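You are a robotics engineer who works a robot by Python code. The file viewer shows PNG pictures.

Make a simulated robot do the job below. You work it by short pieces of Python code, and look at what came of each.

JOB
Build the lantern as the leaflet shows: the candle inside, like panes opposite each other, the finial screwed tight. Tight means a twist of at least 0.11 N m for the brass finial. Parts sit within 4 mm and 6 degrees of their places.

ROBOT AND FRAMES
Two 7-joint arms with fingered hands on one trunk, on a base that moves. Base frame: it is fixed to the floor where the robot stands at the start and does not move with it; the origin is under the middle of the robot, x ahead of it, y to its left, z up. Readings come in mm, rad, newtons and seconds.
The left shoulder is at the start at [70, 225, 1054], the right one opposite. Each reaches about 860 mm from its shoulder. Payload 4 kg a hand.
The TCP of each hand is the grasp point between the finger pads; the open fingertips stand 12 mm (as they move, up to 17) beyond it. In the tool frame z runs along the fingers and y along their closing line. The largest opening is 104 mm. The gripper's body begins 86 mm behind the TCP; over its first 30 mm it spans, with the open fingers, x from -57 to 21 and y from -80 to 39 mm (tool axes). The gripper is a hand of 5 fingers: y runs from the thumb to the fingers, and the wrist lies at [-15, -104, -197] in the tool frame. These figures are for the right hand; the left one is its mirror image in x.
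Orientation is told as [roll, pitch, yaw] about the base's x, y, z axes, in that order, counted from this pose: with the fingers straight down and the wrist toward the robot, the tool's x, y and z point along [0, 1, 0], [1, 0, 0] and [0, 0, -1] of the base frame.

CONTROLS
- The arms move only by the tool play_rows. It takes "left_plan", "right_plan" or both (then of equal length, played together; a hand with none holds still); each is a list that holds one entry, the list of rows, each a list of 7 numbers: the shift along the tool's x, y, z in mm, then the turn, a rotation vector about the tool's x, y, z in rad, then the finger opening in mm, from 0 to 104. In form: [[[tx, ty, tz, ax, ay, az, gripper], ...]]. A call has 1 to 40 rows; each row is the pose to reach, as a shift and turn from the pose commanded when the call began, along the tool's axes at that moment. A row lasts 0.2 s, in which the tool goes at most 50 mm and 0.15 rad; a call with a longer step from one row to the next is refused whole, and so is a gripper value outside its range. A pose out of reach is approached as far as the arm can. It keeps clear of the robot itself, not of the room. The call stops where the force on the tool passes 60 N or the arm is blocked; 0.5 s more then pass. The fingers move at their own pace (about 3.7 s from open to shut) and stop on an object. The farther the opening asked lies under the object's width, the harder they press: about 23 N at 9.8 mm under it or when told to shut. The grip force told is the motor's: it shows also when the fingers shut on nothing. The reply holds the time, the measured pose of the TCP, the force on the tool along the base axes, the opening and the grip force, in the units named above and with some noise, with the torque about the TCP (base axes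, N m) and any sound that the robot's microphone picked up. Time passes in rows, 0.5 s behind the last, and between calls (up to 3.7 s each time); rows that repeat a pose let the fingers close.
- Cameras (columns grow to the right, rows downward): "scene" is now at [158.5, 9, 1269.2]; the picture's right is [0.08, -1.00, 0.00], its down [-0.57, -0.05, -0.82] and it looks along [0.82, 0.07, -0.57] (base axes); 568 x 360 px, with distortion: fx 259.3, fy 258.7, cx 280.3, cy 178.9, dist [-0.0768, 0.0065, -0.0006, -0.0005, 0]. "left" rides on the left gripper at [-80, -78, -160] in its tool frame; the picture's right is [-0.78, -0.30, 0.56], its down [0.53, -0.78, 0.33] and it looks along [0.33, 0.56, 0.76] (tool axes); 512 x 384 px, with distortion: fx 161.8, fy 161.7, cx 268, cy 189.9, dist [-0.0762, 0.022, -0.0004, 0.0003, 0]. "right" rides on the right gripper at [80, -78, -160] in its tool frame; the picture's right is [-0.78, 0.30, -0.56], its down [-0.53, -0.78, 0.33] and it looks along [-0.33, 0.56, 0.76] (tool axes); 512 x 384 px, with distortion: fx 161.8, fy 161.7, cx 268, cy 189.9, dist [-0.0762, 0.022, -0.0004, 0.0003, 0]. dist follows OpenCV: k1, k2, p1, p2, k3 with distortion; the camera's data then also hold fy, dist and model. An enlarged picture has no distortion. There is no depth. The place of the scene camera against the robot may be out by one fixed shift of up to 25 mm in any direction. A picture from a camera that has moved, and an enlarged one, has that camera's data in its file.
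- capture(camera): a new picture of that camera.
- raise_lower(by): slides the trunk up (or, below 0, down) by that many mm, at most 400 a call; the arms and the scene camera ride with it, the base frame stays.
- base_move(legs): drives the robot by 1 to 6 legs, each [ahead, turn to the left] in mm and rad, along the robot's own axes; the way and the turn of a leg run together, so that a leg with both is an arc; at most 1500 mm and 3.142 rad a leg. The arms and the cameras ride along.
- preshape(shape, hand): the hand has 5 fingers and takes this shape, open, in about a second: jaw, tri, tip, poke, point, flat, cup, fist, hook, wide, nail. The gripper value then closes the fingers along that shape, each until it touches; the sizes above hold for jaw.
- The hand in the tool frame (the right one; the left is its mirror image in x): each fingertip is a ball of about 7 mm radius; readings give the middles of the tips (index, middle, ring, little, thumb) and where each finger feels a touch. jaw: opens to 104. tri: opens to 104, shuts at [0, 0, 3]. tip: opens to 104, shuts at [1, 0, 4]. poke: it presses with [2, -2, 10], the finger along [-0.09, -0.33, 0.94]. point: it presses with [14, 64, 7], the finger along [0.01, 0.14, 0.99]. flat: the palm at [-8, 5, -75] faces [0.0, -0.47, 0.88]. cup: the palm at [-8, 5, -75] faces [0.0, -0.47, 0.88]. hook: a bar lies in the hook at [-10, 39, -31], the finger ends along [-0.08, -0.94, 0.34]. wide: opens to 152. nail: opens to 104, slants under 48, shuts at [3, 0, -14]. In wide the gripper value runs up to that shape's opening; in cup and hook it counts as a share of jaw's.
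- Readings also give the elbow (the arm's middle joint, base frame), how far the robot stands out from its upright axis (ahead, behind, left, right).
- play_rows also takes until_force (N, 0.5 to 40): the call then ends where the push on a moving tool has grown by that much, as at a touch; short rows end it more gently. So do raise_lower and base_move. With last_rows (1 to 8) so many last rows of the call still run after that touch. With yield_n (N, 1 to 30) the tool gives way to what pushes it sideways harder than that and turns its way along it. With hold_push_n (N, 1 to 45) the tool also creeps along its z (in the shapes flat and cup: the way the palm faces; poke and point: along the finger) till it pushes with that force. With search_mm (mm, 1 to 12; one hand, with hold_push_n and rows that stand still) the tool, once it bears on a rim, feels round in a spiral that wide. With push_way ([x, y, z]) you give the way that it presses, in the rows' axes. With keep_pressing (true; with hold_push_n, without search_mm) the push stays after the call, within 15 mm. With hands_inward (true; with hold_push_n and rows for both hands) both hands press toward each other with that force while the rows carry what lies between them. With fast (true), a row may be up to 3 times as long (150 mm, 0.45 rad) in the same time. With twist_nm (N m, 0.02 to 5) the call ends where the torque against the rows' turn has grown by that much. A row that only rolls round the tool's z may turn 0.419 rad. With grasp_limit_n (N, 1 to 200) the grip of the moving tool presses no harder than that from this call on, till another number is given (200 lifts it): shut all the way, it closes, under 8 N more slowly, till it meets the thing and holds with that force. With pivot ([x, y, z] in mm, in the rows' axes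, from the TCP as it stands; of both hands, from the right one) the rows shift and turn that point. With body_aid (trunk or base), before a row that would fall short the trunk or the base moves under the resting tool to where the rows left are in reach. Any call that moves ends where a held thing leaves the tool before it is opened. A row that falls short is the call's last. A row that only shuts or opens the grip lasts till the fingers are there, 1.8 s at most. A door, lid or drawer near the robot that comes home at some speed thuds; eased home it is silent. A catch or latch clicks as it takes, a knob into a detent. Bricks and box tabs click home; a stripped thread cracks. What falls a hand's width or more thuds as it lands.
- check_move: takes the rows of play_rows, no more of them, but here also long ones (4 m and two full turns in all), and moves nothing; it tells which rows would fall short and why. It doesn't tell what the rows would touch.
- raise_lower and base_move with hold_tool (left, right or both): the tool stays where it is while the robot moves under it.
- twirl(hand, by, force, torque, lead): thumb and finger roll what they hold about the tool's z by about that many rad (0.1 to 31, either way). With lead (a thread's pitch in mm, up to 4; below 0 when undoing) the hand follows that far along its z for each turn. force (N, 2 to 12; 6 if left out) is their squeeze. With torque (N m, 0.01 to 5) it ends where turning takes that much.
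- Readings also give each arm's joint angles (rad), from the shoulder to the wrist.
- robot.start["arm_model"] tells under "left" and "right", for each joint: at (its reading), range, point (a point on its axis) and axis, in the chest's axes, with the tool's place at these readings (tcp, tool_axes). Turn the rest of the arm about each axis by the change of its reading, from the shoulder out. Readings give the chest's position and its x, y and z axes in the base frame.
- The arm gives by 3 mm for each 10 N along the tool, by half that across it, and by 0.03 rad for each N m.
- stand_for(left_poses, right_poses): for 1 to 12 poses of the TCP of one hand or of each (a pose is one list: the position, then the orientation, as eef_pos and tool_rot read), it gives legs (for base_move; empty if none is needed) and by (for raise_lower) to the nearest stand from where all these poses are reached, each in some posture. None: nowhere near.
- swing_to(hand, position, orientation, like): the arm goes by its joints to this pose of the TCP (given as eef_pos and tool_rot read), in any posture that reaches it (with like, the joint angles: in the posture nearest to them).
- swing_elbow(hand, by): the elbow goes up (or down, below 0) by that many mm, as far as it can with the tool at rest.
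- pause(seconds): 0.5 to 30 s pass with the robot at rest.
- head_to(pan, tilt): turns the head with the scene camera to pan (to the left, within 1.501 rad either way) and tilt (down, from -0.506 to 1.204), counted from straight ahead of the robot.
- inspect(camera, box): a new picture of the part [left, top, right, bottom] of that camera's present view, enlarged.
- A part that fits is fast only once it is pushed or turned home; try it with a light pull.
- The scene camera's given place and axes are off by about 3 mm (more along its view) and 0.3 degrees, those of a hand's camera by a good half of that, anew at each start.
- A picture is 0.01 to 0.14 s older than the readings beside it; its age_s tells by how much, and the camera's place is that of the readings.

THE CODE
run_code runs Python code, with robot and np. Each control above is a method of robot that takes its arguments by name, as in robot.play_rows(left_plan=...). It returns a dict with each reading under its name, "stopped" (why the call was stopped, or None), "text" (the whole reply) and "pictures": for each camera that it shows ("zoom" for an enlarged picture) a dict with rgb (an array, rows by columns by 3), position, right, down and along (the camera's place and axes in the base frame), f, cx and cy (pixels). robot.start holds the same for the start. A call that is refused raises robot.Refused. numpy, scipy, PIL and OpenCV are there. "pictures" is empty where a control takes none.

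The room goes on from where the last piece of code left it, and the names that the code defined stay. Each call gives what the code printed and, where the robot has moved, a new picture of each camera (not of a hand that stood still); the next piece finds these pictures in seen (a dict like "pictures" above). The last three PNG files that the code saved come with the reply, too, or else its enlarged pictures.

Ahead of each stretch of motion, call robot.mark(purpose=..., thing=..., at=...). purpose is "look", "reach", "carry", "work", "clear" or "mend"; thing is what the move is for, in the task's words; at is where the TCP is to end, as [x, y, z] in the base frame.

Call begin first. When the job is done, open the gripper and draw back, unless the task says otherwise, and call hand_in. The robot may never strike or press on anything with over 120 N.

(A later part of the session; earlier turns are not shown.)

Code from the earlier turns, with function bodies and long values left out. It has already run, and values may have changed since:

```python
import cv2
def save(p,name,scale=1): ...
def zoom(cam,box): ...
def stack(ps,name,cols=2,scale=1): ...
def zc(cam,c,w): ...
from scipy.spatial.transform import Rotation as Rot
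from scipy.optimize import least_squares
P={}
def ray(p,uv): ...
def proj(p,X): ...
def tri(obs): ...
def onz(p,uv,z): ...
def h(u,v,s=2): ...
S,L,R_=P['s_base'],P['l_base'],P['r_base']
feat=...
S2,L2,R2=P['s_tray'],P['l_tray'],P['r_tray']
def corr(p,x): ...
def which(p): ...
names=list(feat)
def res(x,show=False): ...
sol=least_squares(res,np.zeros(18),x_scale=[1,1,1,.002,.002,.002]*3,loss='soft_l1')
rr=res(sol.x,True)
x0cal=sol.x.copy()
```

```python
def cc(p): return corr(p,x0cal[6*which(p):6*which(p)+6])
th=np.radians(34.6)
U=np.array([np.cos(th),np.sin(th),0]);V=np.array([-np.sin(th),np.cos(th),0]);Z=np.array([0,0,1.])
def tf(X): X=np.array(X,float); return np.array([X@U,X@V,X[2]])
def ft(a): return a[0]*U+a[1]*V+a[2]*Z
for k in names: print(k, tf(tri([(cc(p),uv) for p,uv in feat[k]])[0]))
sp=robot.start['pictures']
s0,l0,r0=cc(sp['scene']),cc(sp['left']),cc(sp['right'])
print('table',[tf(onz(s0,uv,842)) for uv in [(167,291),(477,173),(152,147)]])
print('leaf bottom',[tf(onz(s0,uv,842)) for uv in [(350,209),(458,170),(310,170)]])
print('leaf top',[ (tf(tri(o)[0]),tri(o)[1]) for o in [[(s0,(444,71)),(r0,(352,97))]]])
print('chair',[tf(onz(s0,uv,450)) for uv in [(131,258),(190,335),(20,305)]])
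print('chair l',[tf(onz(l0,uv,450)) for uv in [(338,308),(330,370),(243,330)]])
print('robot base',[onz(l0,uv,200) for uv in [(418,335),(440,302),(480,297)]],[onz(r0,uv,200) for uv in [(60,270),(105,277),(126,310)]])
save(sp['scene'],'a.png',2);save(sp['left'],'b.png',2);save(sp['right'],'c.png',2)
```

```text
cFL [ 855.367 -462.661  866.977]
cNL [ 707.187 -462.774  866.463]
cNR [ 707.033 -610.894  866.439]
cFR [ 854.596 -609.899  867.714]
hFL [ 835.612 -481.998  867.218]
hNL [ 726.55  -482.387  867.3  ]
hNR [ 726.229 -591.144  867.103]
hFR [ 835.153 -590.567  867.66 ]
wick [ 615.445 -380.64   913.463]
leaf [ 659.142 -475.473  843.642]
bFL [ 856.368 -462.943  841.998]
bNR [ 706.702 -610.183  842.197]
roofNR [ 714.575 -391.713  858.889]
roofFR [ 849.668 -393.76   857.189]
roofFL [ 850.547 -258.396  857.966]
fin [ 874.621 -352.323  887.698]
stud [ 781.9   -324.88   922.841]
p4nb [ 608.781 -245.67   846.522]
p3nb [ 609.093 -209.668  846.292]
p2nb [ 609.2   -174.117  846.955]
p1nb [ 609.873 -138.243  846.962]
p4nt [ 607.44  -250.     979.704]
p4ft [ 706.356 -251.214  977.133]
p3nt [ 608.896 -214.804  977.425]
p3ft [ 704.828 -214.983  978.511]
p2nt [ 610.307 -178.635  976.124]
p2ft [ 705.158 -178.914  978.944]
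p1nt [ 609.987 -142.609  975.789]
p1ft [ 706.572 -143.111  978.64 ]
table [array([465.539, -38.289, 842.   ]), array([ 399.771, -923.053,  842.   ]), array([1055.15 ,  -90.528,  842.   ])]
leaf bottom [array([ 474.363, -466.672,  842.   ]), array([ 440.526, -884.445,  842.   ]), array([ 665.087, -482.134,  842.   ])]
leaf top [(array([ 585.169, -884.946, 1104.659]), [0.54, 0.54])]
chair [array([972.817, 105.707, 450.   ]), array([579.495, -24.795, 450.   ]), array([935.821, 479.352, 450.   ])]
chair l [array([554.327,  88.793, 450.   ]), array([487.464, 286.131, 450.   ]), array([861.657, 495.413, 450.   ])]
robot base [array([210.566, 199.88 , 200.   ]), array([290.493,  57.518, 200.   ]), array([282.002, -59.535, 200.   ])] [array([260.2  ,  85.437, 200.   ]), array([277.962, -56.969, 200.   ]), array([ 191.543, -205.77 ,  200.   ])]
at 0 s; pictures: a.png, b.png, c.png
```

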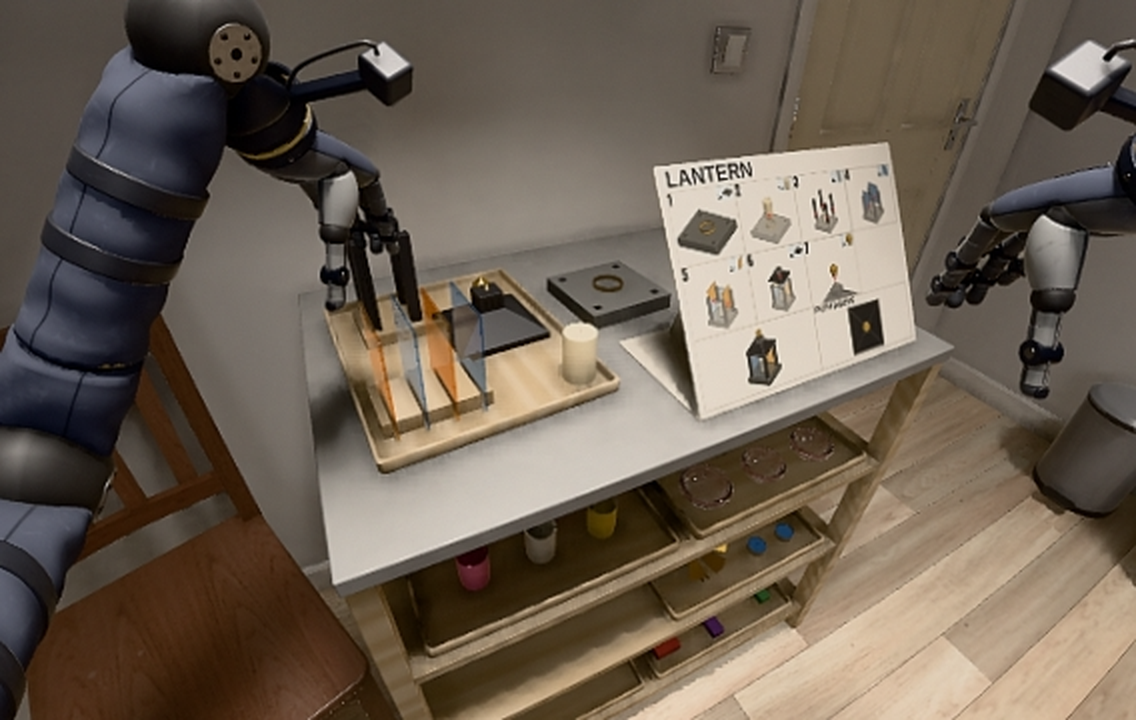

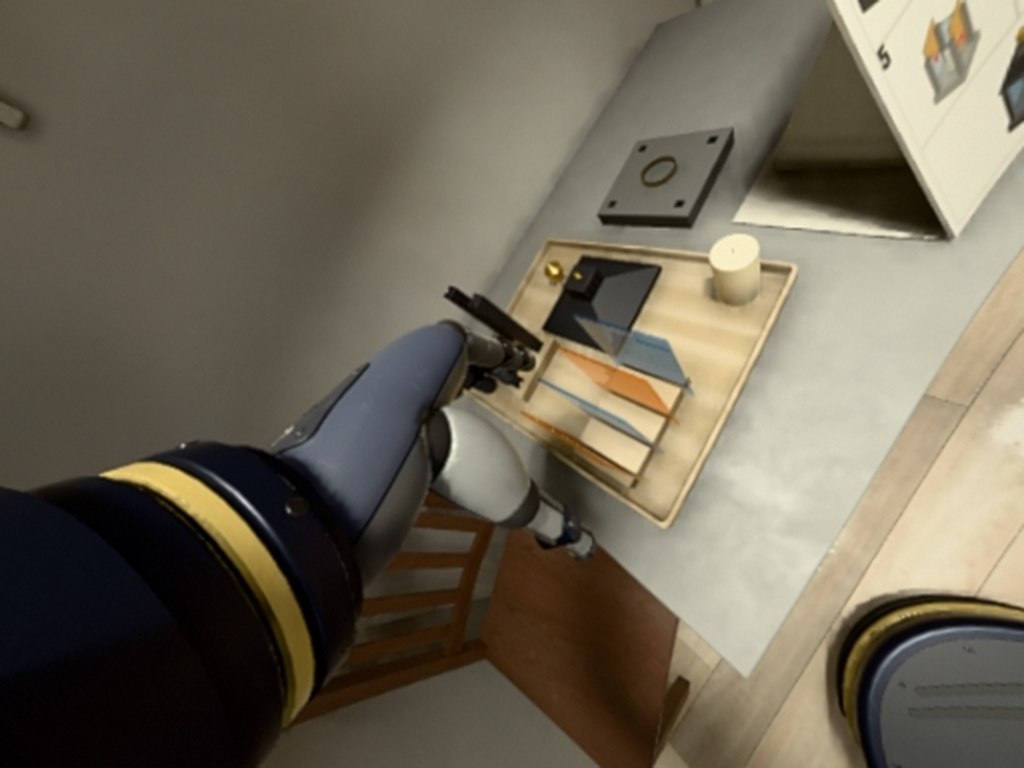

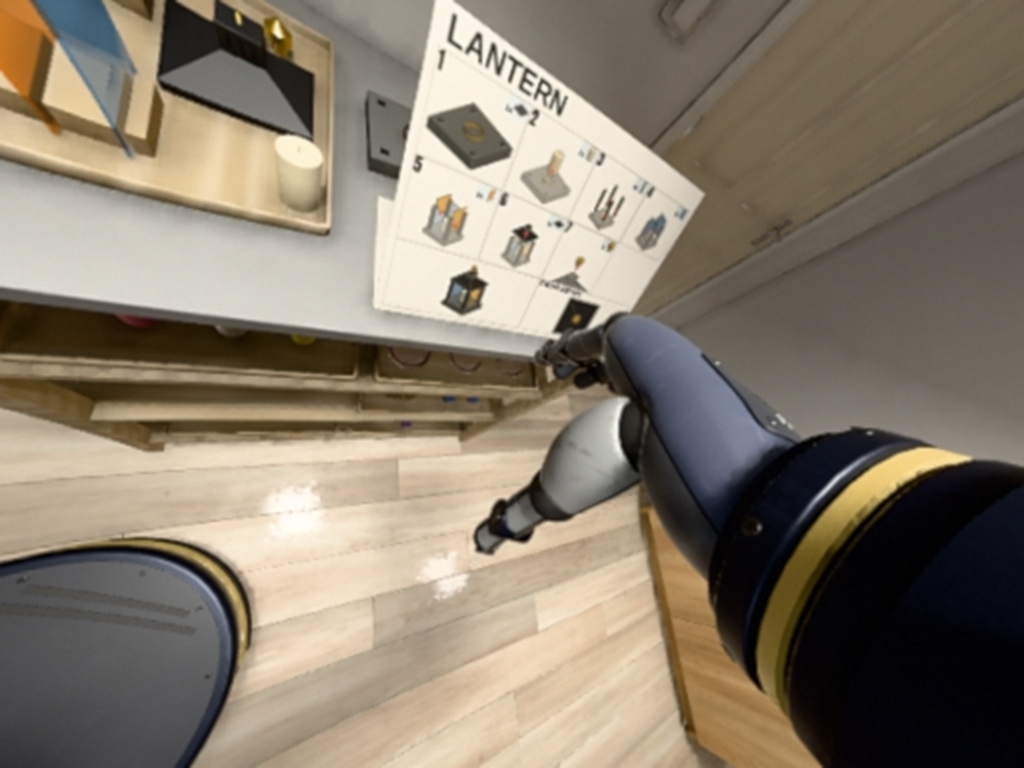

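```python
AM=robot.start['arm_model']
R0=np.array([[0,1,0],[1,0,0],[0,0,-1.]]).T
def Rtool(rpy): return Rot.from_euler('xyz',rpy).as_matrix()@R0
def rpy_of(Rm): return Rot.from_matrix(Rm@R0.T).as_euler('xyz')
def rod(a,t):
    K=np.array([[0,-a[2],a[1]],[a[2],0,-a[0]],[-a[1],a[0],0]]);return np.eye(3)+np.sin(t)*K+(1-np.cos(t))*K@K
for s in AM:
    AM[s]['A']=np.array(AM[s]['axis']);AM[s]['A']/=np.linalg.norm(AM[s]['A'],axis=1)[:,None]
    AM[s]['P']=np.array(AM[s]['point']);AM[s]['rg']=np.array(AM[s]['range'])
def fk(s,q):
    m=AM[s];Rm=np.eye(3);t=np.zeros(3);pts=[]
    for i in range(7):
        pts.append(Rm@m['P'][i]+t)
        Ri=rod(m['A'][i],q[i]-m['at'][i]);t=t+Rm@(m['P'][i]-Ri@m['P'][i]);Rm=Rm@Ri
    return Rm@np.array(m['tcp'])+t,Rm@np.array(m['tool_axes']).T,np.array(pts)
print(fk('left',np.zeros(7)))
print(fk('right',np.zeros(7)))
# axes at zero
def axes0(s):
    m=AM[s];Rm=np.eye(3);o=[]
    for i in range(7):
        o.append(Rm@m['A'][i]);Rm=Rm@rod(m['A'][i],-m['at'][i])
    return np.array(o)
print(axes0('left'));print(axes0('right'))
print(robot.start['text'])
```

```text
(array([  34.797,  210.046, -860.287]), array([[-0.   ,  0.799, -0.602],
       [ 1.   ,  0.   , -0.   ],
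       [ 0.   , -0.602, -0.799]]), array([[  69.8  ,  155.   ,    0.1  ],
       [  69.8  ,  225.   ,    0.1  ],
       [  69.773,  225.012,  -98.953],
       [  89.83 ,  225.024, -329.915],
       [  69.873,  224.981, -429.109],
       [  69.955,  224.976, -639.9  ],
       [  69.988,  224.976, -694.88 ]]))
(array([  34.918, -209.927, -860.277]), array([[ 0.   ,  0.799, -0.602],
       [ 1.   , -0.   ,  0.   ],
       [ 0.   , -0.602, -0.799]]), array([[  69.8  , -155.   ,    0.1  ],
       [  69.8  , -225.   ,    0.1  ],
       [  69.836, -225.042,  -98.873],
       [  89.918, -224.938, -329.905],
       [  69.96 , -225.015, -429.1  ],
       [  70.02 , -224.959, -639.881],
       [  70.062, -224.965, -694.861]]))
[[ 0. -1.  0.]
 [ 1.  0.  0.]
 [-0.  0.  1.]
 [ 0. -1. -0.]
 [-0.  0.  1.]
 [ 0. -1. -0.]
 [-0. -0.  1.]]
[[ 0. -1.  0.]
 [-1.  0. -0.]
 [ 0. -0. -1.]
 [-0. -1. -0.]
 [ 0.  0. -1.]
 [-0. -1. -0.]
 [ 0.  0. -1.]]
clock: 0.0
left_eef_pos: [586.5, 231.2, 1055.4]
left_tool_rot: [0.0, 0.0, -0.001]
left_contact_force: [-0.6, -0.2, -0.6]
left_torque: [0.0, 0.01, -0.02]
left_finger_gap: 103.8
left_grip_force: 0.0
left_shape: jaw
left_fingertips: [[-6.2, 58.4, 3.2], [11.2, 59.4, 3.7], [27.3, 60.3, 0.0], [42.7, 57.2, -18.7], [0.1, -58.9, 2.0]]
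left_joint angles: [1.346, 0.541, -0.527, 1.677, 0.826, -2.011, 0.564]
left_elbow: [353.8, 390.6, 1005.8]
right_eef_pos: [497.3, -265.6, 1071.7]
right_tool_rot: [0.0, 0.0, -0.001]
right_contact_force: [-0.6, 0.3, 0.5]
right_torque: [0.0, 0.03, -0.01]
right_finger_gap: 103.7
right_grip_force: 0.0
right_shape: jaw
right_fingertips: [[6.0, 57.6, 2.7], [-10.8, 58.1, 4.3], [-27.9, 58.8, 0.0], [-43.4, 57.0, -18.4], [-0.1, -58.3, 2.1]]
right_joint angles: [1.431, 0.855, -0.613, 1.953, 1.199, -2.011, 0.773]
right_elbow: [293.6, -463.5, 1038.1]
trunk travel left (down, up): [-549.0, 391.0]
robot x, y, heading: [-1.9, -1.5, -0.003]
stands out: [663.0, 270.0, 466.0, 548.0]
chest position: [0.6, 0.2, 1054.5]
chest axes: [[1.0, 0.0, -0.0002], [0.0, 1.0, 0.0], [0.0002, 0.0, 1.0]]
head pan, tilt: [0.084, 0.607]
at 0 s; pictures: none, as the robot has not moved
```

```python
def Rx(t): return rod([1,0,0],t)
def Ry(t): return rod([0,1,0],t)
def Rz(t): return rod([0,0,1],t)
RT0=np.array([[0,0.7986,-0.6018],[1,0,0],[0,-0.6018,-0.7986]])
def ik_all(s,p,Rm,n=72):
    # p,Rm in chest frame
    sg=1 if s=='left' else -1
    Sh=np.array([69.8,225*sg,0.1]);W=p+Rm@np.array([15*sg,-104.5,-197.1]);d=W-Sh;D=np.linalg.norm(d)
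    a=np.hypot(20,330);b=np.hypot(20,310);c=(D*D-a*a-b*b)/(2*a*b)
    if abs(c)>1: return []
    q4=np.arccos(c)+np.arctan2(20,330)+np.arctan2(20,310)
    w0=np.array([20,0,-330.])+Ry(-q4)@np.array([-20,0,-310.])
    ax=np.cross(w0,d);Ra=rod(ax/np.linalg.norm(ax),np.arctan2(np.linalg.norm(ax),w0@d))
    out=[];rg=AM[s]['rg']
    for ph in np.linspace(-np.pi,np.pi,n,endpoint=False):
        Rs=rod(d/D,ph)@Ra
        b_=np.arcsin(-Rs[1,2]);a_=np.arctan2(Rs[0,2],Rs[2,2]);c_=np.arctan2(Rs[1,0],Rs[1,1])
        Rw=(Rs@Ry(-q4)).T@Rm@RT0.T
        be=np.arccos(np.clip(Rw[2,2],-1,1))
        for f in (1,-1):
            al=np.arctan2(f*Rw[1,2],f*Rw[0,2]);ga=np.arctan2(f*Rw[2,1],-f*Rw[2,0])
            q=np.array([-a_,sg*b_,sg*c_,q4,sg*al,-f*be,sg*ga])
            mg=min((q-rg[:,0]).min(),(rg[:,1]-q).min())
            if mg>0: out.append((mg,q,Sh+Rs@np.array([20,0,-330.]),W,Sh))
    return out
# leaflet geometry
tl=onz(s0,(327,83),1104.7); print('leaflet TL',tf(tl))
LTL=tf(tl);LTR=np.array([585,-885,1105.]);LBL=np.array([474,-467,842.]);LBR=np.array([440,-884,842.])
leafpts=np.array([LTL+(LTR-LTL)*t for t in np.linspace(0,1,22)]+[LTL+(LBL-LTL)*t for t in np.linspace(0,1,15)])
def segd(A,B,pts):
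    t=np.clip((pts-A)@(B-A)/((B-A)@(B-A)),0,1);return np.linalg.norm(pts-A-t[:,None]*(B-A),axis=1).min()
def best(s,stand,p,yaw):
    # all in uv frame; stand=(u,v,heading,z)
    Rb=Rz(stand[2]);c=np.array([stand[0],stand[1],stand[3]])
    sols=ik_all(s,Rb.T@(np.array(p)-c),Rb.T@Rtool([0,0,yaw]),36)
    bm=0
    for mg,q,E,W,Sh in sols:
        if q[5]>0: continue
        E=Rb@E+c;W=Rb@W+c
        if mg>bm and segd(E,W,leafpts)>70 and E[2]>1080: bm=mg
    return bm
pts={'candle':(615,-380,895),'ring':(781,-536,915),'postsrc':(850,-170,990),'pane1':(657,-143,965),'pane4':(657,-250,965),'FR':(835,-591,985),'NL':(726,-482,985),'NR':(726,-591,985),'Fhi':(835,-536,1125),'Rhi':(781,-591,1125),'fin':(781,-536,1095)}
yaws=np.radians([-225,-180,-135,-90,-45,0,45,90])
def table(s,stand,yaws=yaws):
    print(s,stand,np.degrees(yaws))
    for k,p in pts.items(): print('  %-8s'%k,' '.join('%5.2f'%best(s,stand,p,y) for y in yaws))
for st in [(125,-380,np.radians(-35),1330),(125,-380,np.radians(-35),1430),(120,-480,np.radians(-35),1380),(120,-450,np.radians(-55),1380)]:
    table('left',st)
```

```text
leaflet TL [ 620.776 -476.899 1104.7  ]
left (125, -380, np.float64(-0.6108652381980153), 1330) [-225. -180. -135.  -90.  -45.    0.   45.   90.]
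  candle    0.00  0.66  0.86  0.59  0.38  0.35  0.22  0.00
  ring      0.00  0.00  0.14  1.07  1.08  0.00  0.50  0.00
  postsrc   0.41  0.00  0.00  0.70  1.03  0.87  0.65  0.44
  pane1     0.33  0.46  0.49  0.52  0.49  0.27  0.26  0.20
  pane4     0.23  0.48  0.74  0.63  0.35  0.20  0.29  0.02
  FR        0.00  0.00  0.00  0.69  1.04  0.83  0.51  0.00
  NL        0.11  0.41  0.73  0.92  0.65  0.64  0.42  0.10
  NR        0.00  0.00  0.70  1.13  0.88  0.66  0.42  0.26
  Fhi       0.00  0.00  0.00  0.87  0.98  0.68  0.41  0.00
  Rhi       0.00  0.00  0.46  0.96  0.97  0.64  0.39  0.00
  fin       0.00  0.00  0.54  1.02  0.85  0.60  0.37  0.19
left (125, -380, np.float64(-0.6108652381980153), 1430) [-225. -180. -135.  -90.  -45.    0.   45.   90.]
  candle    0.00  0.70  0.96  0.87  0.67  0.65  0.39  0.00
  ring      0.00  0.00  0.00  0.70  1.05  0.00  0.59  0.00
  postsrc   0.00  0.00  0.00  0.49  1.14  1.06  0.81  0.56
  pane1     0.30  0.50  0.74  0.66  0.69  0.50  0.50  0.29
  pane4     0.20  0.56  0.80  0.81  0.58  0.44  0.44  0.18
  FR        0.00  0.00  0.00  0.00  0.90  0.77  0.00  0.00
  NL        0.21  0.42  0.80  1.12  0.84  0.76  0.47  0.17
  NR        0.00  0.00  0.48  1.03  1.04  0.72  0.52  0.00
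  Fhi       0.00  0.00  0.00  0.95  1.14  0.77  0.48  0.00
  Rhi       0.00  0.00  0.35  1.09  1.02  0.65  0.41  0.00
  fin       0.00  0.00  0.58  1.07  0.94  0.71  0.48  0.27
left (120, -480, np.float64(-0.6108652381980153), 1380) [-225. -180. -135.  -90.  -45.    0.   45.   90.]
  candle    0.00  0.68  0.88  0.75  0.52  0.42  0.35  0.00
  ring      0.00  0.00  0.37  1.07  1.06  0.00  0.57  0.36
  postsrc   0.00  0.00  0.00  0.00  1.01  0.95  0.95  0.60
  pane1     0.49  0.51  0.50  0.50  0.60  0.55  0.47  0.36
  pane4     0.32  0.47  0.68  0.57  0.59  0.38  0.38  0.21
  FR        0.00  0.00  0.00  0.83  1.21  0.89  0.60  0.00
  NL        0.17  0.46  0.74  0.94  0.64  0.57  0.46  0.11
  NR        0.18  0.40  0.76  1.04  0.77  0.70  0.44  0.14
  Fhi       0.00  0.00  0.38  0.90  0.95  0.74  0.46  0.23
  Rhi       0.03  0.00  0.52  0.98  0.80  0.67  0.41  0.25
  fin       0.24  0.23  0.55  0.98  0.74  0.66  0.40  0.25
left (120, -450, np.float64(-0.9599310885968813), 1380) [-225. -180. -135.  -90.  -45.    0.   45.   90.]
  candle    0.00  0.67  0.49  0.56  0.44  0.34  0.40  0.00
  ring      0.44  0.37  0.74  1.14  0.87  0.00  0.54  0.30
  postsrc   0.54  0.00  0.00  0.31  0.64  0.77  0.77  0.83
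  pane1     0.61  0.42  0.26  0.28  0.47  0.42  0.43  0.53
  pane4     0.52  0.48  0.34  0.37  0.53  0.34  0.30  0.40
  FR        0.00  0.00  0.52  1.06  0.98  0.85  0.56  0.39
  NL        0.36  0.57  0.74  0.71  0.50  0.41  0.37  0.22
  NR        0.31  0.53  0.80  0.83  0.58  0.57  0.38  0.17
  Fhi       0.26  0.17  0.50  0.94  0.75  0.66  0.31  0.31
  Rhi       0.29  0.27  0.61  0.88  0.59  0.56  0.29  0.17
  fin       0.42  0.33  0.64  0.86  0.56  0.48  0.28  0.19
at 0 s; pictures: none, as the robot has not moved
```

```python
for z in (0,450,750): print(z,[onz(r0,uv,z) for uv in [(322,255),(345,362),(378,383)]])
# base outline from both hand cameras
def ring_res(x):
    ps=[onz(l0,uv,x[1]) for uv in [(421,308),(432,299),(450,296),(480,299),(417,330)]]+[onz(r0,uv,x[1]) for uv in [(60,269),(90,272),(110,283),(124,304),(125,322)]]
    return [np.hypot(p[0],p[1])-x[0] for p in ps]
s_=least_squares(ring_res,[280,150]);print(s_.x,s_.fun)
for st in [(135,-320,np.radians(-35),1350),(135,-330,np.radians(-42),1350),(130,-350,np.radians(-42),1370)]:
    table('left',st,np.radians([-180,-135,-90,-45,0,45,90]))
stack([zc('right',(360,310),200),zc('right',(150,230),300)],'a.png',2,1.4)
```

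```text
0 [array([ 1000.177, -1606.518,     0.   ]), array([  157.   , -2105.269,     0.   ]), array([   66.81 , -2665.372,     0.   ])]
450 [array([  787.508, -1087.326,   450.   ]), array([  252.785, -1403.622,   450.   ]), array([  195.589, -1758.826,   450.   ])]
750 [array([ 645.729, -741.198,  750.   ]), array([ 316.642, -935.858,  750.   ]), array([  281.441, -1154.463,   750.   ])]
[260.653   7.905] [ 14.307  12.411   1.003  -9.491   2.648  11.676  -5.153 -16.075  -9.911  -1.416]
left (135, -320, np.float64(-0.6108652381980153), 1350) [-180. -135.  -90.  -45.    0.   45.   90.]
  candle    0.72  0.93  0.65  0.46  0.48  0.19  0.00
  ring      0.00  0.00  0.90  1.01  0.00  0.41  0.00
  postsrc   0.00  0.28  0.78  1.04  0.82  0.64  0.43
  pane1     0.53  0.71  0.63  0.40  0.23  0.27  0.09
  pane4     0.52  0.82  0.59  0.33  0.23  0.30  0.00
  FR        0.00  0.00  0.35  0.85  0.67  0.00  0.00
  NL        0.36  0.75  1.01  0.76  0.60  0.42  0.14
  NR        0.00  0.53  0.96  0.95  0.66  0.40  0.00
  Fhi       0.00  0.00  0.91  0.96  0.65  0.40  0.00
  Rhi       0.00  0.00  0.96  0.96  0.62  0.35  0.00
  fin       0.00  0.54  1.03  0.97  0.67  0.42  0.00
left (135, -330, np.float64(-0.7330382858376184), 1350) [-180. -135.  -90.  -45.    0.   45.   90.]
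  candle    0.71  0.83  0.58  0.39  0.39  0.15  0.00
  ring      0.00  0.34  1.09  1.08  0.00  0.52  0.00
  postsrc   0.06  0.37  0.78  0.87  0.77  0.62  0.42
  pane1     0.48  0.41  0.48  0.41  0.21  0.22  0.21
  pane4     0.60  0.79  0.55  0.29  0.17  0.28  0.03
  FR        0.00  0.00  0.75  1.10  0.80  0.47  0.00
  NL        0.45  0.79  0.88  0.64  0.61  0.39  0.06
  NR        0.00  0.78  1.12  0.90  0.64  0.40  0.25
  Fhi       0.00  0.24  0.92  0.99  0.67  0.41  0.00
  Rhi       0.00  0.53  1.03  0.95  0.62  0.37  0.00
  fin       0.00  0.60  1.09  0.82  0.58  0.38  0.18
left (130, -350, np.float64(-0.7330382858376184), 1370) [-180. -135.  -90.  -45.    0.   45.   90.]
  candle    0.73  0.88  0.63  0.44  0.43  0.19  0.00
  ring      0.00  0.20  1.06  1.11  0.00  0.56  0.00
  postsrc   0.00  0.13  0.74  0.89  0.84  0.70  0.46
  pane1     0.48  0.40  0.47  0.50  0.29  0.28  0.25
  pane4     0.62  0.81  0.61  0.36  0.23  0.32  0.07
  FR        0.00  0.00  0.74  1.13  0.81  0.54  0.00
  NL        0.47  0.77  0.91  0.66  0.66  0.39  0.06
  NR        0.00  0.80  1.13  0.89  0.62  0.44  0.26
  Fhi       0.00  0.31  0.95  1.01  0.69  0.39  0.22
  Rhi       0.00  0.55  1.06  0.92  0.58  0.35  0.19
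  fin       0.00  0.61  1.07  0.81  0.63  0.42  0.23
Traceback (most recent call last):
  File "code10", line 10, in <module>
    stack([zc('right',(360,310),200),zc('right',(150,230),300)],'a.png',2,1.4)
           ~~^^^^^^^^^^^^^^^^^^^^^^^
  File "code2", line 16, in zc
    return zoom(cam,[c[0]-w/2,c[1]-w*a/2,c[0]+w/2,c[1]+w*a/2])
  File "code2", line 3, in zoom
    return robot.inspect(camera=cam,box=[float(b) for b in box])['pictures']['zoom']
           ~~~~~~~~~~~~~^^^^^^^^^^^^^^^^^^^^^^^^^^^^^^^^^^^^^^^^
Refused: 385.0 is not a number from 0 to 384
at 0 s; pictures: none, as the robot has not moved
```

```python
def zc(cam,c,w):
    W,H=(568,360) if cam=='scene' else (512,384)
    hh=w*H/W
    x=min(max(c[0]-w/2,0),W-w);y=min(max(c[1]-hh/2,0),H-hh)
    return zoom(cam,[x,y,x+w,y+hh])
robot.mark(purpose="look",thing="the floor beside the table",at=[586,231,1055])
r=robot.head_to(pan=-0.75,tilt=0.75);print(r['text'])
print({k:v for k,v in r['pictures']['scene'].items() if k!='rgb'} if r['pictures'] else '')
```

```text
clock: 1.6
left_eef_pos: [586.5, 231.2, 1055.4]
left_tool_rot: [0.0, 0.0, -0.001]
left_contact_force: [-0.3, 0.1, -0.5]
left_torque: [0.0, 0.0, 0.02]
left_finger_gap: 103.8
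left_grip_force: 0.1
left_shape: jaw
left_fingertips: [[-6.2, 58.4, 3.2], [11.2, 59.4, 3.7], [27.3, 60.3, 0.0], [42.7, 57.2, -18.7], [0.1, -58.9, 2.0]]
left_joint angles: [1.346, 0.541, -0.527, 1.677, 0.826, -2.011, 0.562]
left_elbow: [353.8, 390.6, 1005.8]
right_eef_pos: [497.3, -265.6, 1071.7]
right_tool_rot: [0.0, 0.0, -0.001]
right_contact_force: [0.1, 0.1, 0.4]
right_torque: [-0.03, -0.01, 0.0]
right_finger_gap: 103.7
right_grip_force: 0.0
right_shape: jaw
right_fingertips: [[6.0, 57.6, 2.7], [-10.8, 58.1, 4.3], [-27.9, 58.8, 0.0], [-43.4, 57.0, -18.4], [-0.1, -58.3, 2.1]]
right_joint angles: [1.431, 0.855, -0.613, 1.953, 1.199, -2.011, 0.773]
right_elbow: [293.6, -463.5, 1038.1]
trunk travel left (down, up): [-549.0, 391.0]
robot x, y, heading: [-1.9, -1.5, -0.003]
stands out: [663.0, 270.0, 465.0, 548.0]
chest position: [0.6, 0.2, 1054.5]
chest axes: [[1.0, 0.0, -0.0002], [0.0, 1.0, 0.0], [0.0002, 0.0, 1.0]]
head pan, tilt: [-0.75, 0.75]
at 2 s; pictures: scene
```

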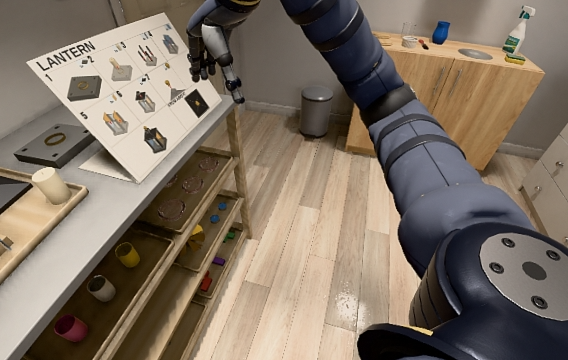

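```python
def show(r,s='left'):
    print('t',r['clock'],'pos',r[s+'_eef_pos'],'uv',tf(r[s+'_eef_pos']).round(1),'rot',r[s+'_tool_rot'],'F',r[s+'_contact_force'],'T',r[s+'_torque'],'gap',r[s+'_finger_gap'],'grip',r[s+'_grip_force'],'stop',r['stopped'])
robot.mark(purpose="reach",thing="candle",at=[586,231,1355])
r=robot.head_to(pan=0.2,tilt=0.72)
r=robot.raise_lower(by=300);show(r)
sc=robot.capture(camera='scene')['pictures']['scene'];lc=robot.capture(camera='left')['pictures']['left']
def zat(cam,X,w,ref=None):
    p=ref or robot.capture(camera=cam)['pictures'][cam]
    uv=proj(p,X)[0]
    return zc(cam,uv,w)
P['s_posts1']=zat('scene',ft((825,-170,985)),70);P['l_posts1']=zat('left',ft((825,-170,960)),70)
P['s_base1']=zat('scene',ft((781,-536,867)),95);P['l_base1']=zat('left',ft((781,-536,867)),85)
save(P['s_posts1'],'a.png',2);save(P['l_posts1'],'b.png',2)
print(sc['position'])
```

```text
t 7.6 pos [587.0, 231.2, 1353.2] uv [ 614.5 -143.  1353.2] rot [0.0, 0.002, -0.001] F [-1.1, 0.1, -0.1] T [0.0, 0.01, -0.03] gap 103.8 grip 0.1 stop None
[ 151.5   20.6 1557.7]
at 8 s; pictures: scene, right, left, a.png, b.png
```

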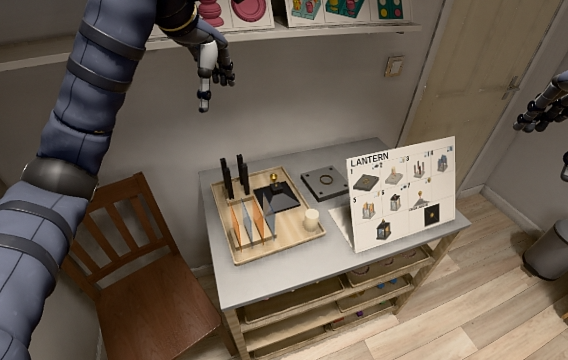

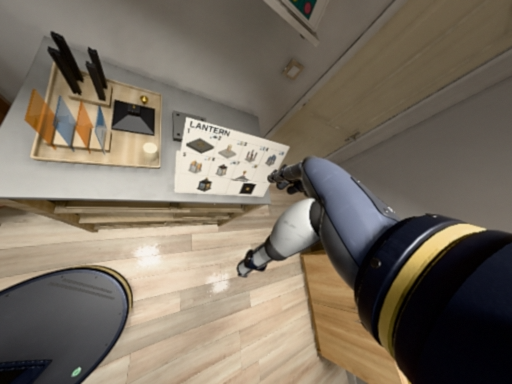

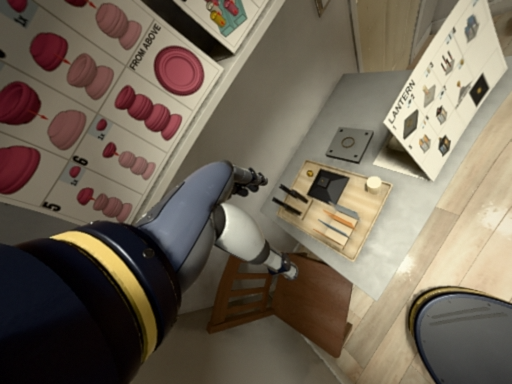

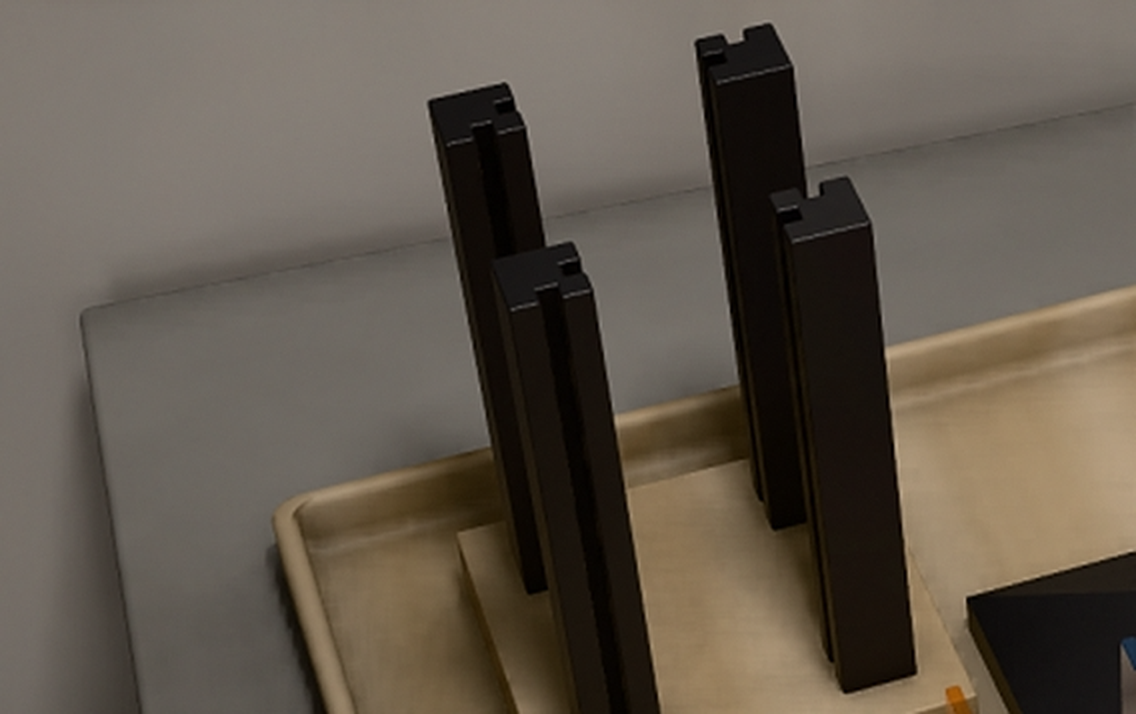

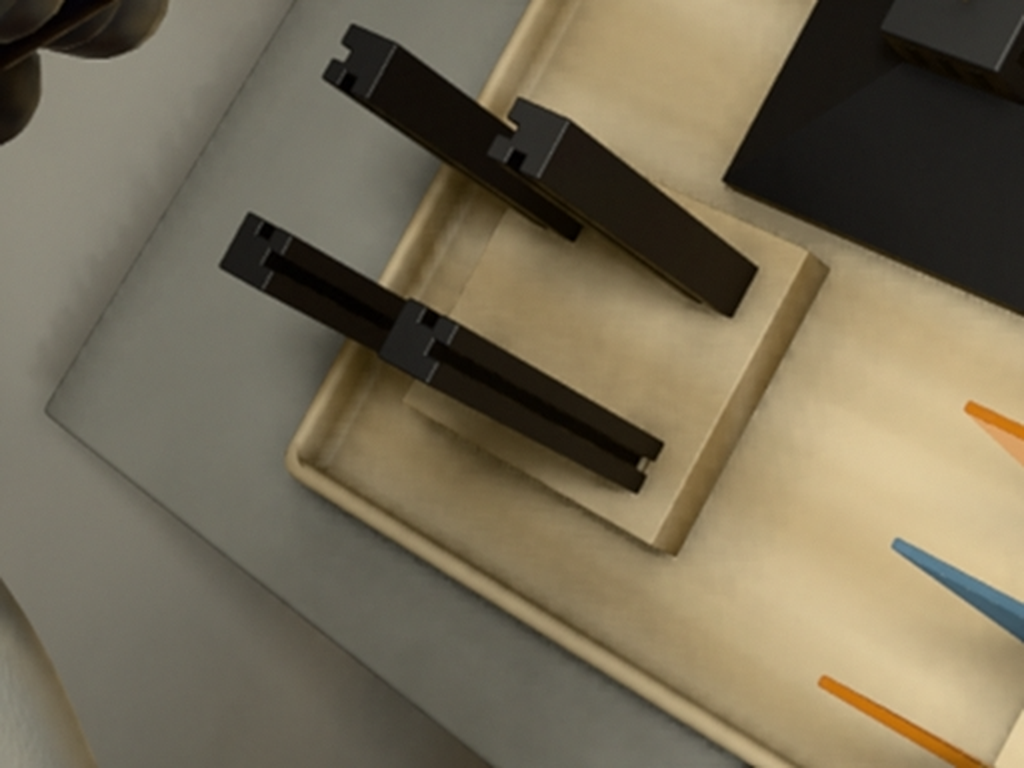

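```python
stack([zc('scene',(410,30),60),zc('right',(312,35),60),zc('left',(215,80),120),zc('scene',(130,55),160)],'a.png',2,1)
P['s_sh']=zc('scene',(410,30),60);P['r_sh']=zc('right',(312,35),60)
P['r_posts1']=zat('right',ft((825,-170,930)),100)
save(P['r_posts1'],'b.png',2)
def cs(p): return corr(p,x0cal[:6])
def cl(p): return corr(p,x0cal[6:12])
def cr(p): return corr(p,x0cal[12:])
X,e=tri([(cs(seen['scene']),(421,28)),(cr(seen['right']),(318,44))]);print(tf(X),e)
print([tf(onz(cs(seen['scene']),uv,X[2])) for uv in [(0,68),(130,52),(280,38)]])
print([tf(onz(cl(seen['left']),uv,X[2])) for uv in [(280,3),(215,100),(155,200)]])
seen1=dict(seen)
```

```text
[ 821.086 -848.99  1388.55 ] [0.48, 0.48]
[array([ 903.72 ,  290.193, 1388.55 ]), array([ 852.469,    3.21 , 1388.55 ]), array([ 818.276, -353.95 , 1388.55 ])]
[array([ 828.06 , -538.366, 1388.55 ]), array([ 858.241, -291.858, 1388.55 ]), array([ 877.278,  -45.857, 1388.55 ])]
at 8 s; pictures: a.png, b.png
```

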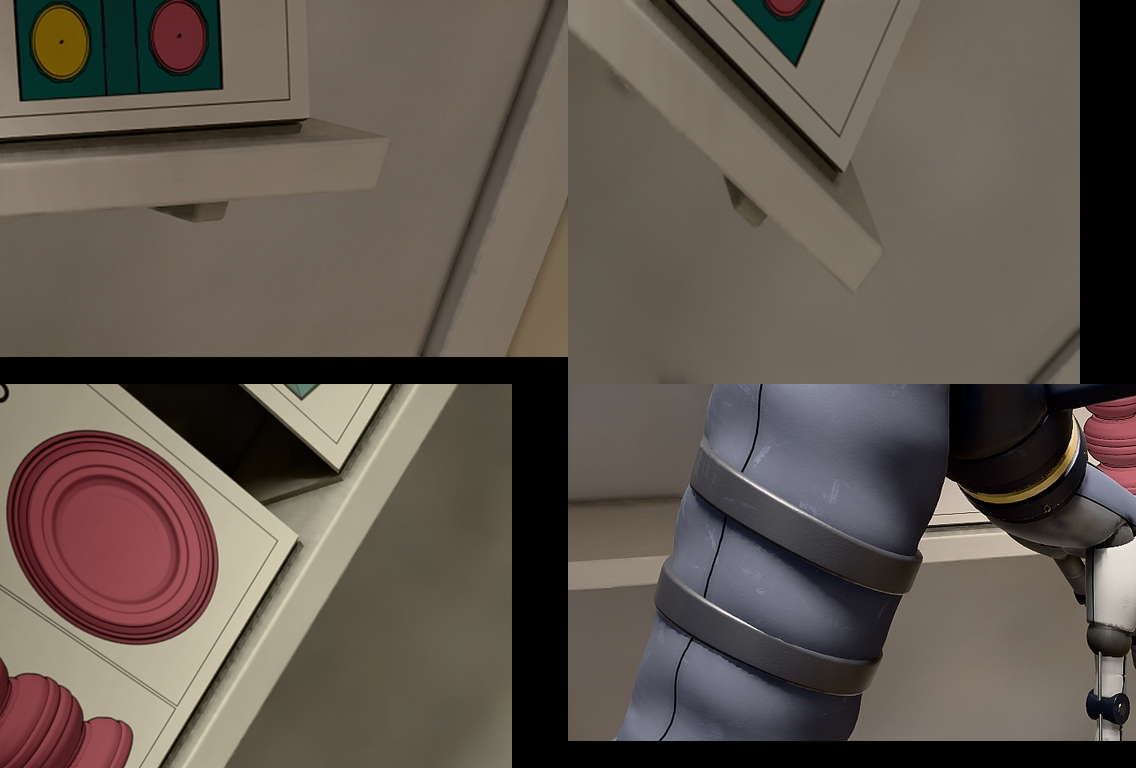

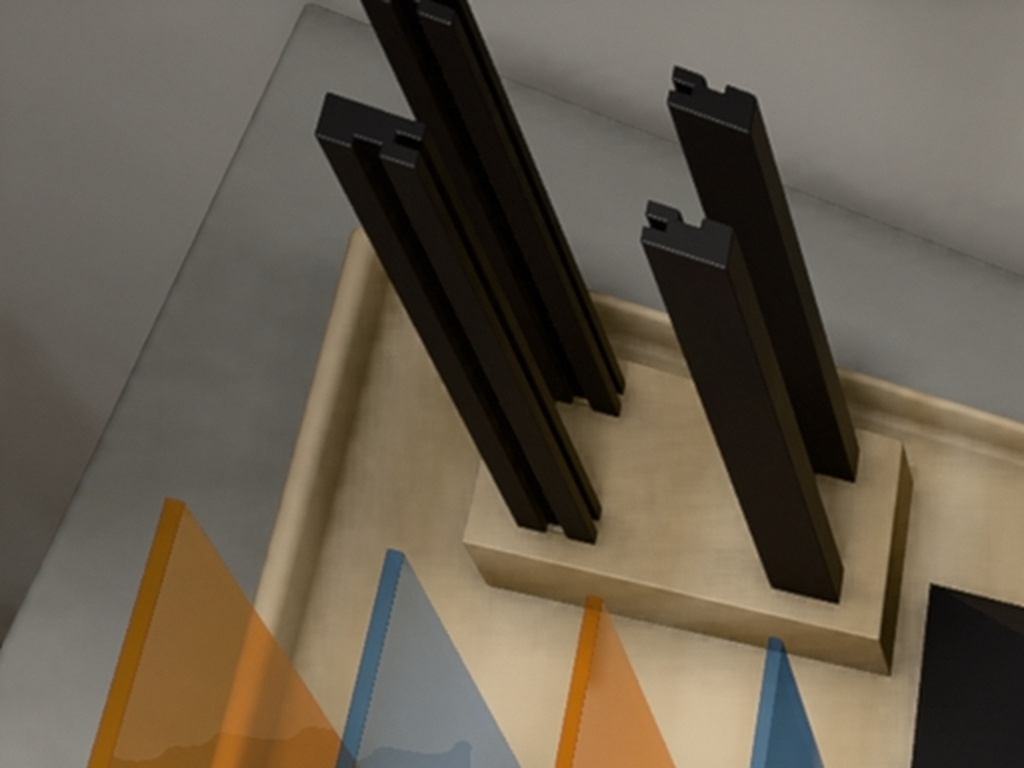

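```python
X,e=tri([(cs(P['s_sh']),(375,188)),(cr(P['r_sh']),(288,292))]);print('shelf low corner',tf(X),e)
def yellow(p,box):
    im=p['rgb'].astype(int);m=(im[...,2]<75)&(im[...,0]<150)
    ys,xs=np.nonzero(m);k=(xs>=box[0])&(xs<box[2])&(ys>=box[1])&(ys<box[3])
    return np.stack([xs[k],ys[k]],1)
for z in (50,150,250,350):
    row=[]
    for p,box in [(r0,(0,255,140,384)),(cr(seen1['right']),(0,255,145,384)),(l0,(400,285,512,384)),(cl(seen1['left']),(395,275,512,384))]:
        uv=yellow(p,box);uv=cv2.convexHull(uv.astype(np.int32))[:,0]
        ps=np.array([onz(p,a,z) for a in uv])
        row.append([round((ps[:,:2]@[np.cos(a),np.sin(a)]).max()) for a in np.radians([-38,0,38])])
    print(z,row)
s1,l1,r1=cs(seen1['scene']),cl(seen1['left']),cr(seen1['right'])
for o in [[(s0,(167,291)),(l0,(373,338)),(s1,(222,310)),(l1,(376,301))],[(s0,(477,173)),(s1,(471,223)),(r1,(270,202))]]:
    X,e=tri(o);print(X,tf(X),e,X[:2]@[np.cos(.529),np.sin(.529)])
S,L,R_=cs(P['s_posts1']),cl(P['l_posts1']),cr(P['r_posts1'])
pf={'NR_top_nl':[(S,h(793,241)),(L,h(539,178)),(R_,h(642,240))],
'NR_top_nr':[(S,h(872,222)),(L,h(570,121)),(R_,h(725,268))],
'NR_top_fr':[(S,h(849,176)),(L,h(519,97)),(R_,h(732,226))],
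'NR_top_fl':[(S,h(770,194)),(L,h(488,153)),(R_,h(648,200))],
'NR_bot_nl':[(S,h(843,694)),(L,h(731,318)),(R_,h(771,587))],
'NR_bot_nr':[(S,h(917,673)),(L,h(759,269)),(R_,h(838,603))],
'NL_top_nl':[(S,h(511,311)),(L,h(427,383)),(R_,h(315,135))],
'NL_top_nr':[(S,h(593,290)),(L,h(459,325)),(R_,h(414,166))],
'NL_bot_nl':[(L,h(638,493)),(R_,h(518,526))],
'NL_bot_nr':[(L,h(665,444)),(R_,h(596,544))],
'FL_top_nl':[(S,h(446,146)),(L,h(263,290))],
'FL_top_nr':[(S,h(526,126)),(L,h(292,236)),(R_,h(451,24))],
'FR_top_nl':[(S,h(717,83)),(L,h(368,99)),(R_,h(668,104))],
'FR_top_nr':[(S,h(793,66)),(L,h(397,45)),(R_,h(748,132))],
'blk_top_nr':[(L,h(809,250)),(R_,h(880,639))],
'blk_bot_nr':[(L,h(830,270)),(R_,h(889,674))],
}
for k,o in pf.items():
    X,e=tri(o);print(k,tf(X),e)
```

```text
shelf low corner [ 814.31  -846.617 1380.954] [0.42, 0.42]
50 [[259, 264, 281], [259, 266, 280], [265, 271, 281], [263, 260, 275]]
150 [[275, 277, 276], [272, 276, 276], [268, 291, 300], [266, 277, 290]]
250 [[291, 290, 270], [285, 286, 272], [272, 312, 318], [269, 294, 305]]
350 [[306, 304, 264], [297, 297, 267], [276, 332, 336], [272, 311, 320]]
[404.439 233.653 838.925] [465.587 -37.33  838.925] [1.96, 0.9, 3.05, 2.67] 467.07468807904814
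[ 856.396 -531.853  841.37 ] [ 402.922 -924.087  841.37 ] [2.74, 2.11, 4.82] 470.92725226782267
NR_top_nl [ 822.863 -220.557 1001.253] [0.15, 2.05, 2.16]
NR_top_nr [ 822.432 -237.46  1001.275] [0.13, 2.1, 1.98]
NR_top_fr [ 839.522 -237.844 1001.533] [0.23, 2.08, 2.29]
NR_top_fl [ 839.772 -220.698 1001.399] [0.28, 1.69, 1.81]
NR_bot_nl [ 823.211 -219.83   867.276] [0.42, 1.88, 2.26]
NR_bot_nr [ 821.977 -237.115  868.463] [0.21, 2.21, 2.39]
NL_top_nl [ 824.003 -160.564 1000.765] [0.23, 1.82, 2.01]
NL_top_nr [ 823.549 -177.715 1001.168] [0.16, 2.08, 2.2]
NL_bot_nl [ 822.647 -160.749  869.216] [2.01, 2.01]
NL_bot_nr [ 822.832 -177.796  868.702] [2.48, 2.48]
FL_top_nl [ 880.064 -160.44  1003.429] [0.06, 0.06]
FL_top_nr [ 883.846 -178.522 1000.764] [0.07, 2.11, 2.06]
FR_top_nl [ 882.974 -221.175 1000.6  ] [0.26, 1.99, 1.92]
FR_top_nr [ 882.738 -238.181 1000.71 ] [0.08, 2.08, 2.01]
blk_top_nr [ 810.966 -248.559  867.497] [2.21, 2.21]
blk_bot_nr [ 810.348 -247.898  849.94 ] [2.4, 2.4]
at 8 s; pictures: none, as the robot has not moved
```

```python
from scipy.spatial.transform import Slerp
from scipy.ndimage import gaussian_filter1d
last={'r':r}
grip={'left':104.,'right':104.}
def rd(n=1):
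    rs=[robot.capture(camera='scene') for _ in range(n)]
    return rs[-1]
t_=rd();print([k for k in t_.keys()])
def pose(s='left',r=None):
    r=r or last['r'];return np.array(r[s+'_eef_pos'],float),Rtool(r[s+'_tool_rot'])
def Ruv(yawdeg): return Rtool([0,0,th+np.radians(yawdeg)])
def make_rows(wps,s='left',v=38,w=0.115,acc=14,blend=25,start=None,hold=0):
    p0,Rs=start or pose(s)
    ps=[p0];Rs_=[Rs];gs=[grip[s]]
    for p,Rm,g in wps:
        ps.append(np.array(p,float) if p is not None else ps[-1]);Rs_.append(Rm if Rm is not None else Rs_[-1]);gs.append(g if g is not None else gs[-1])
    rv=[Rot.from_matrix(Rs.T@Rm).as_rotvec() for Rm in Rs_]
    k=v/w
    X=np.array([np.r_[Rs.T@(p-p0),a*k] for p,a in zip(ps,rv)])
    seg=np.maximum(np.maximum(np.linalg.norm(np.diff(X[:,:3],axis=0),axis=1),np.linalg.norm(np.diff(X[:,3:],axis=0),axis=1)),1e-3)
    sc_=np.r_[0,np.cumsum(seg)];N=2000;ss=np.linspace(0,sc_[-1],N)
    Y=np.stack([np.interp(ss,sc_,X[:,i]) for i in range(6)],1);G=np.interp(ss,sc_,gs)
    for j in range(1,len(X)-1):
        b=min(blend,seg[j-1]/2,seg[j]/2);m=np.abs(ss-sc_[j])<b
        A=X[j]-(X[j]-X[j-1])*b/seg[j-1];B=X[j]+(X[j+1]-X[j])*b/seg[j];t=((ss[m]-sc_[j]+b)/(2*b))[:,None]
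        Y[m]=(1-t)**2*A+2*t*(1-t)*X[j]+t*t*B
    Ltot=sc_[-1]
    for n in range(1,200):
        st=np.array([min(v,acc*(i+0.7),acc*0.7*(n-i-0.5)) for i in range(n)])
        if st.sum()>=Ltot: break
    sq=np.cumsum(st)*Ltot/st.sum()
    rows=[[float(np.interp(a,ss,Y[:,i]))/(1 if i<3 else k) for i in range(6)]+[float(np.interp(a,ss,G))] for a in sq]
    return rows+[rows[-1]]*hold
def play(rows,s='left',quiet=False,**kw):
    r=robot.play_rows(**{s+'_plan':[rows]},**kw);last['r']=r;grip[s]=rows[-1][6]
    if not quiet: show(r,s)
    ex=[l for l in r['text'].split('\n') if not l.startswith(('clock','left_eef','left_tool','left_contact','left_torque','left_finger_gap','left_grip','left_shape','left_fingertips','left_joint','left_elbow','right_','trunk','robot x','stands','chest','head pan'))]
    if ex: print('   ',ex)
    return r
def go(wps,s='left',v=38,w=0.115,acc=14,blend=25,hold=0,**kw):
    return play(make_rows(wps,s,v,w,acc,blend,hold=hold),s,**kw)
def chk(wps,s='left',**kw):
    rows=make_rows(wps,s,**kw);t=robot.check_move(**{s+'_plan':[rows]})['text'];print(len(rows),t)
wp=[([430,300,1175],Rtool([0,0,np.radians(-40)]),80)]
chk(wp);print(np.array(make_rows(wp)))
```

```text
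['stopped', 'text', 'taken', 'pictures']
10 every row is in reach
left fingertips at the last pose, as now bent (base frame): [[471.0, 258.0, 1174.0], [482.0, 270.0, 1173.0], [494.0, 283.0, 1177.0], [501.0, 296.0, 1196.0], [385.0, 338.0, 1175.0]]
[[   2.55    -5.822    6.632   -0.       0.       0.026  103.108]
 [   8.743  -19.96    22.737   -0.       0.       0.089  100.943]
 [  18.579  -42.416   48.316   -0.001    0.       0.189   97.504]
 [  28.467  -64.99    74.031   -0.001    0.       0.289   94.047]
 [  38.355  -87.564   99.746   -0.001    0.       0.39    90.59 ]
 [  48.243 -110.138  125.46    -0.001    0.       0.49    87.133]
 [  57.168 -130.514  148.671   -0.002    0.001    0.581   84.012]
 [  63.543 -145.069  165.25    -0.002    0.001    0.645   81.783]
 [  67.368 -153.801  175.198   -0.002    0.001    0.684   80.446]
 [  68.643 -156.712  178.514   -0.002    0.001    0.697   80.   ]]
at 8 s; pictures: scene
```

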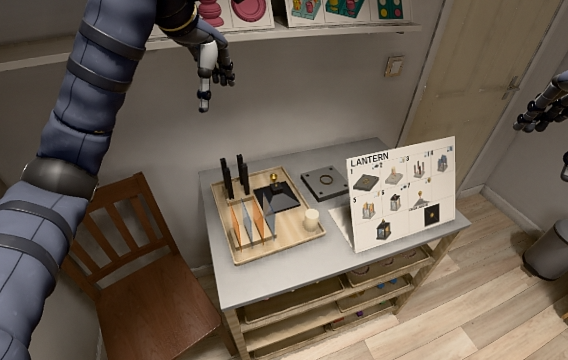

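```python
for nm,X,w in [('candle',(615,-381,885),70),('roof',(800,-325,880),100)]:
    for cam in ('scene','left','right'): P[cam[0]+'_'+nm+'1']=zat(cam,ft(X),w)
goal=ft((135,-330,0))[:2];hd=th+np.radians(-42)
def drive(legs):
    p=np.zeros(2);a=0
    for d,t in legs:
        for i in range(100):
            a+=t/200;p+=d/100*np.array([np.cos(a),np.sin(a)]);a+=t/200
    return p
s_=least_squares(lambda x:drive([[90,-x[0]],[x[1],0],[90,x[0]+hd]])-goal,[0.7,200]);print(goal,s_.x)
legs=[[90,-float(s_.x[0])],[float(s_.x[1]),0],[90,float(s_.x[0]+hd)]]
robot.mark(purpose="reach",thing="candle",at=[float(a) for a in ft((655,-395,1175))])
r=robot.preshape(shape='tri',hand='left');last['r']=r;print(r['left_fingertips'])
r=go(wp);print(r['left_fingertips'],r['left_joint angles'],r['left_elbow'])
if r['stopped'] is None and r['left_elbow'][2]>1170:
    r=robot.base_move(legs=legs);last['r']=r;print(r['text'])
```

```text
[ 298.512 -194.976] [  0.744 185.315]
[[-8.6, 57.4, 3.0], [9.2, 58.8, 4.1], [24.9, -7.4, -50.1], [37.3, -10.0, -56.1], [0.1, -58.9, 2.0]]
t 11.0 pos [430.1, 299.0, 1175.2] uv [ 523.8    1.9 1175.2] rot [0.001, 0.004, -0.692] F [-0.1, -0.6, -0.1] T [0.01, -0.01, 0.02] gap 79.2 grip 0.0 stop None
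    ["left joints allow a turn about the tool's z of: [3.142, -2.618]"]
[[-10.0, 47.7, 5.3], [9.4, 46.1, 4.1], [24.7, -7.2, -55.6], [35.8, -8.2, -61.0], [0.1, -45.5, 3.0]] [0.365, 1.391, -0.204, 2.199, 1.543, -1.162, -0.021] [113.1, 547.3, 1303.7]
clock: 16.6
left_eef_pos: [765.5, 35.2, 1174.3]
left_tool_rot: [0.003, 0.004, -0.839]
left_contact_force: [-0.3, -0.9, 0.0]
left_torque: [-0.01, 0.01, -0.01]
left_finger_gap: 78.3
left_grip_force: 0.0
left_shape: tri
left_fingertips: [[-7.7, 46.6, 3.6], [8.4, 47.2, 4.1], [24.7, -7.2, -55.6], [36.6, -8.1, -62.0], [-0.4, -47.2, 2.2]]
left_joint angles: [0.363, 1.393, -0.204, 2.199, 1.541, -1.157, -0.021]
left_elbow: [483.0, 330.6, 1301.8]
right_eef_pos: [749.9, -531.9, 1371.5]
right_tool_rot: [0.0, -0.002, -0.145]
right_contact_force: [-0.6, 0.2, -0.3]
right_torque: [0.0, 0.02, 0.01]
right_finger_gap: 103.7
right_grip_force: 0.1
right_shape: jaw
right_fingertips: [[6.0, 57.6, 2.7], [-10.8, 58.1, 4.3], [-27.9, 58.8, 0.0], [-43.4, 57.0, -18.4], [-0.1, -58.3, 2.1]]
right_joint angles: [1.431, 0.855, -0.611, 1.955, 1.199, -2.012, 0.773]
right_elbow: [519.0, -703.1, 1337.8]
trunk travel left (down, up): [-849.0, 91.0]
robot x, y, heading: [294.4, -195.8, -0.147]
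stands out: [573.0, 270.0, 624.0, 547.0]
chest position: [297.9, -198.2, 1353.5]
chest axes: [[0.9894, -0.1454, -0.0002], [0.1454, 0.9894, -0.0006], [0.0002, 0.0005, 1.0]]
head pan, tilt: [0.202, 0.721]
at 17 s; pictures: scene, right, left, 061_zoom.png, 063_zoom.png, 065_zoom.png
```

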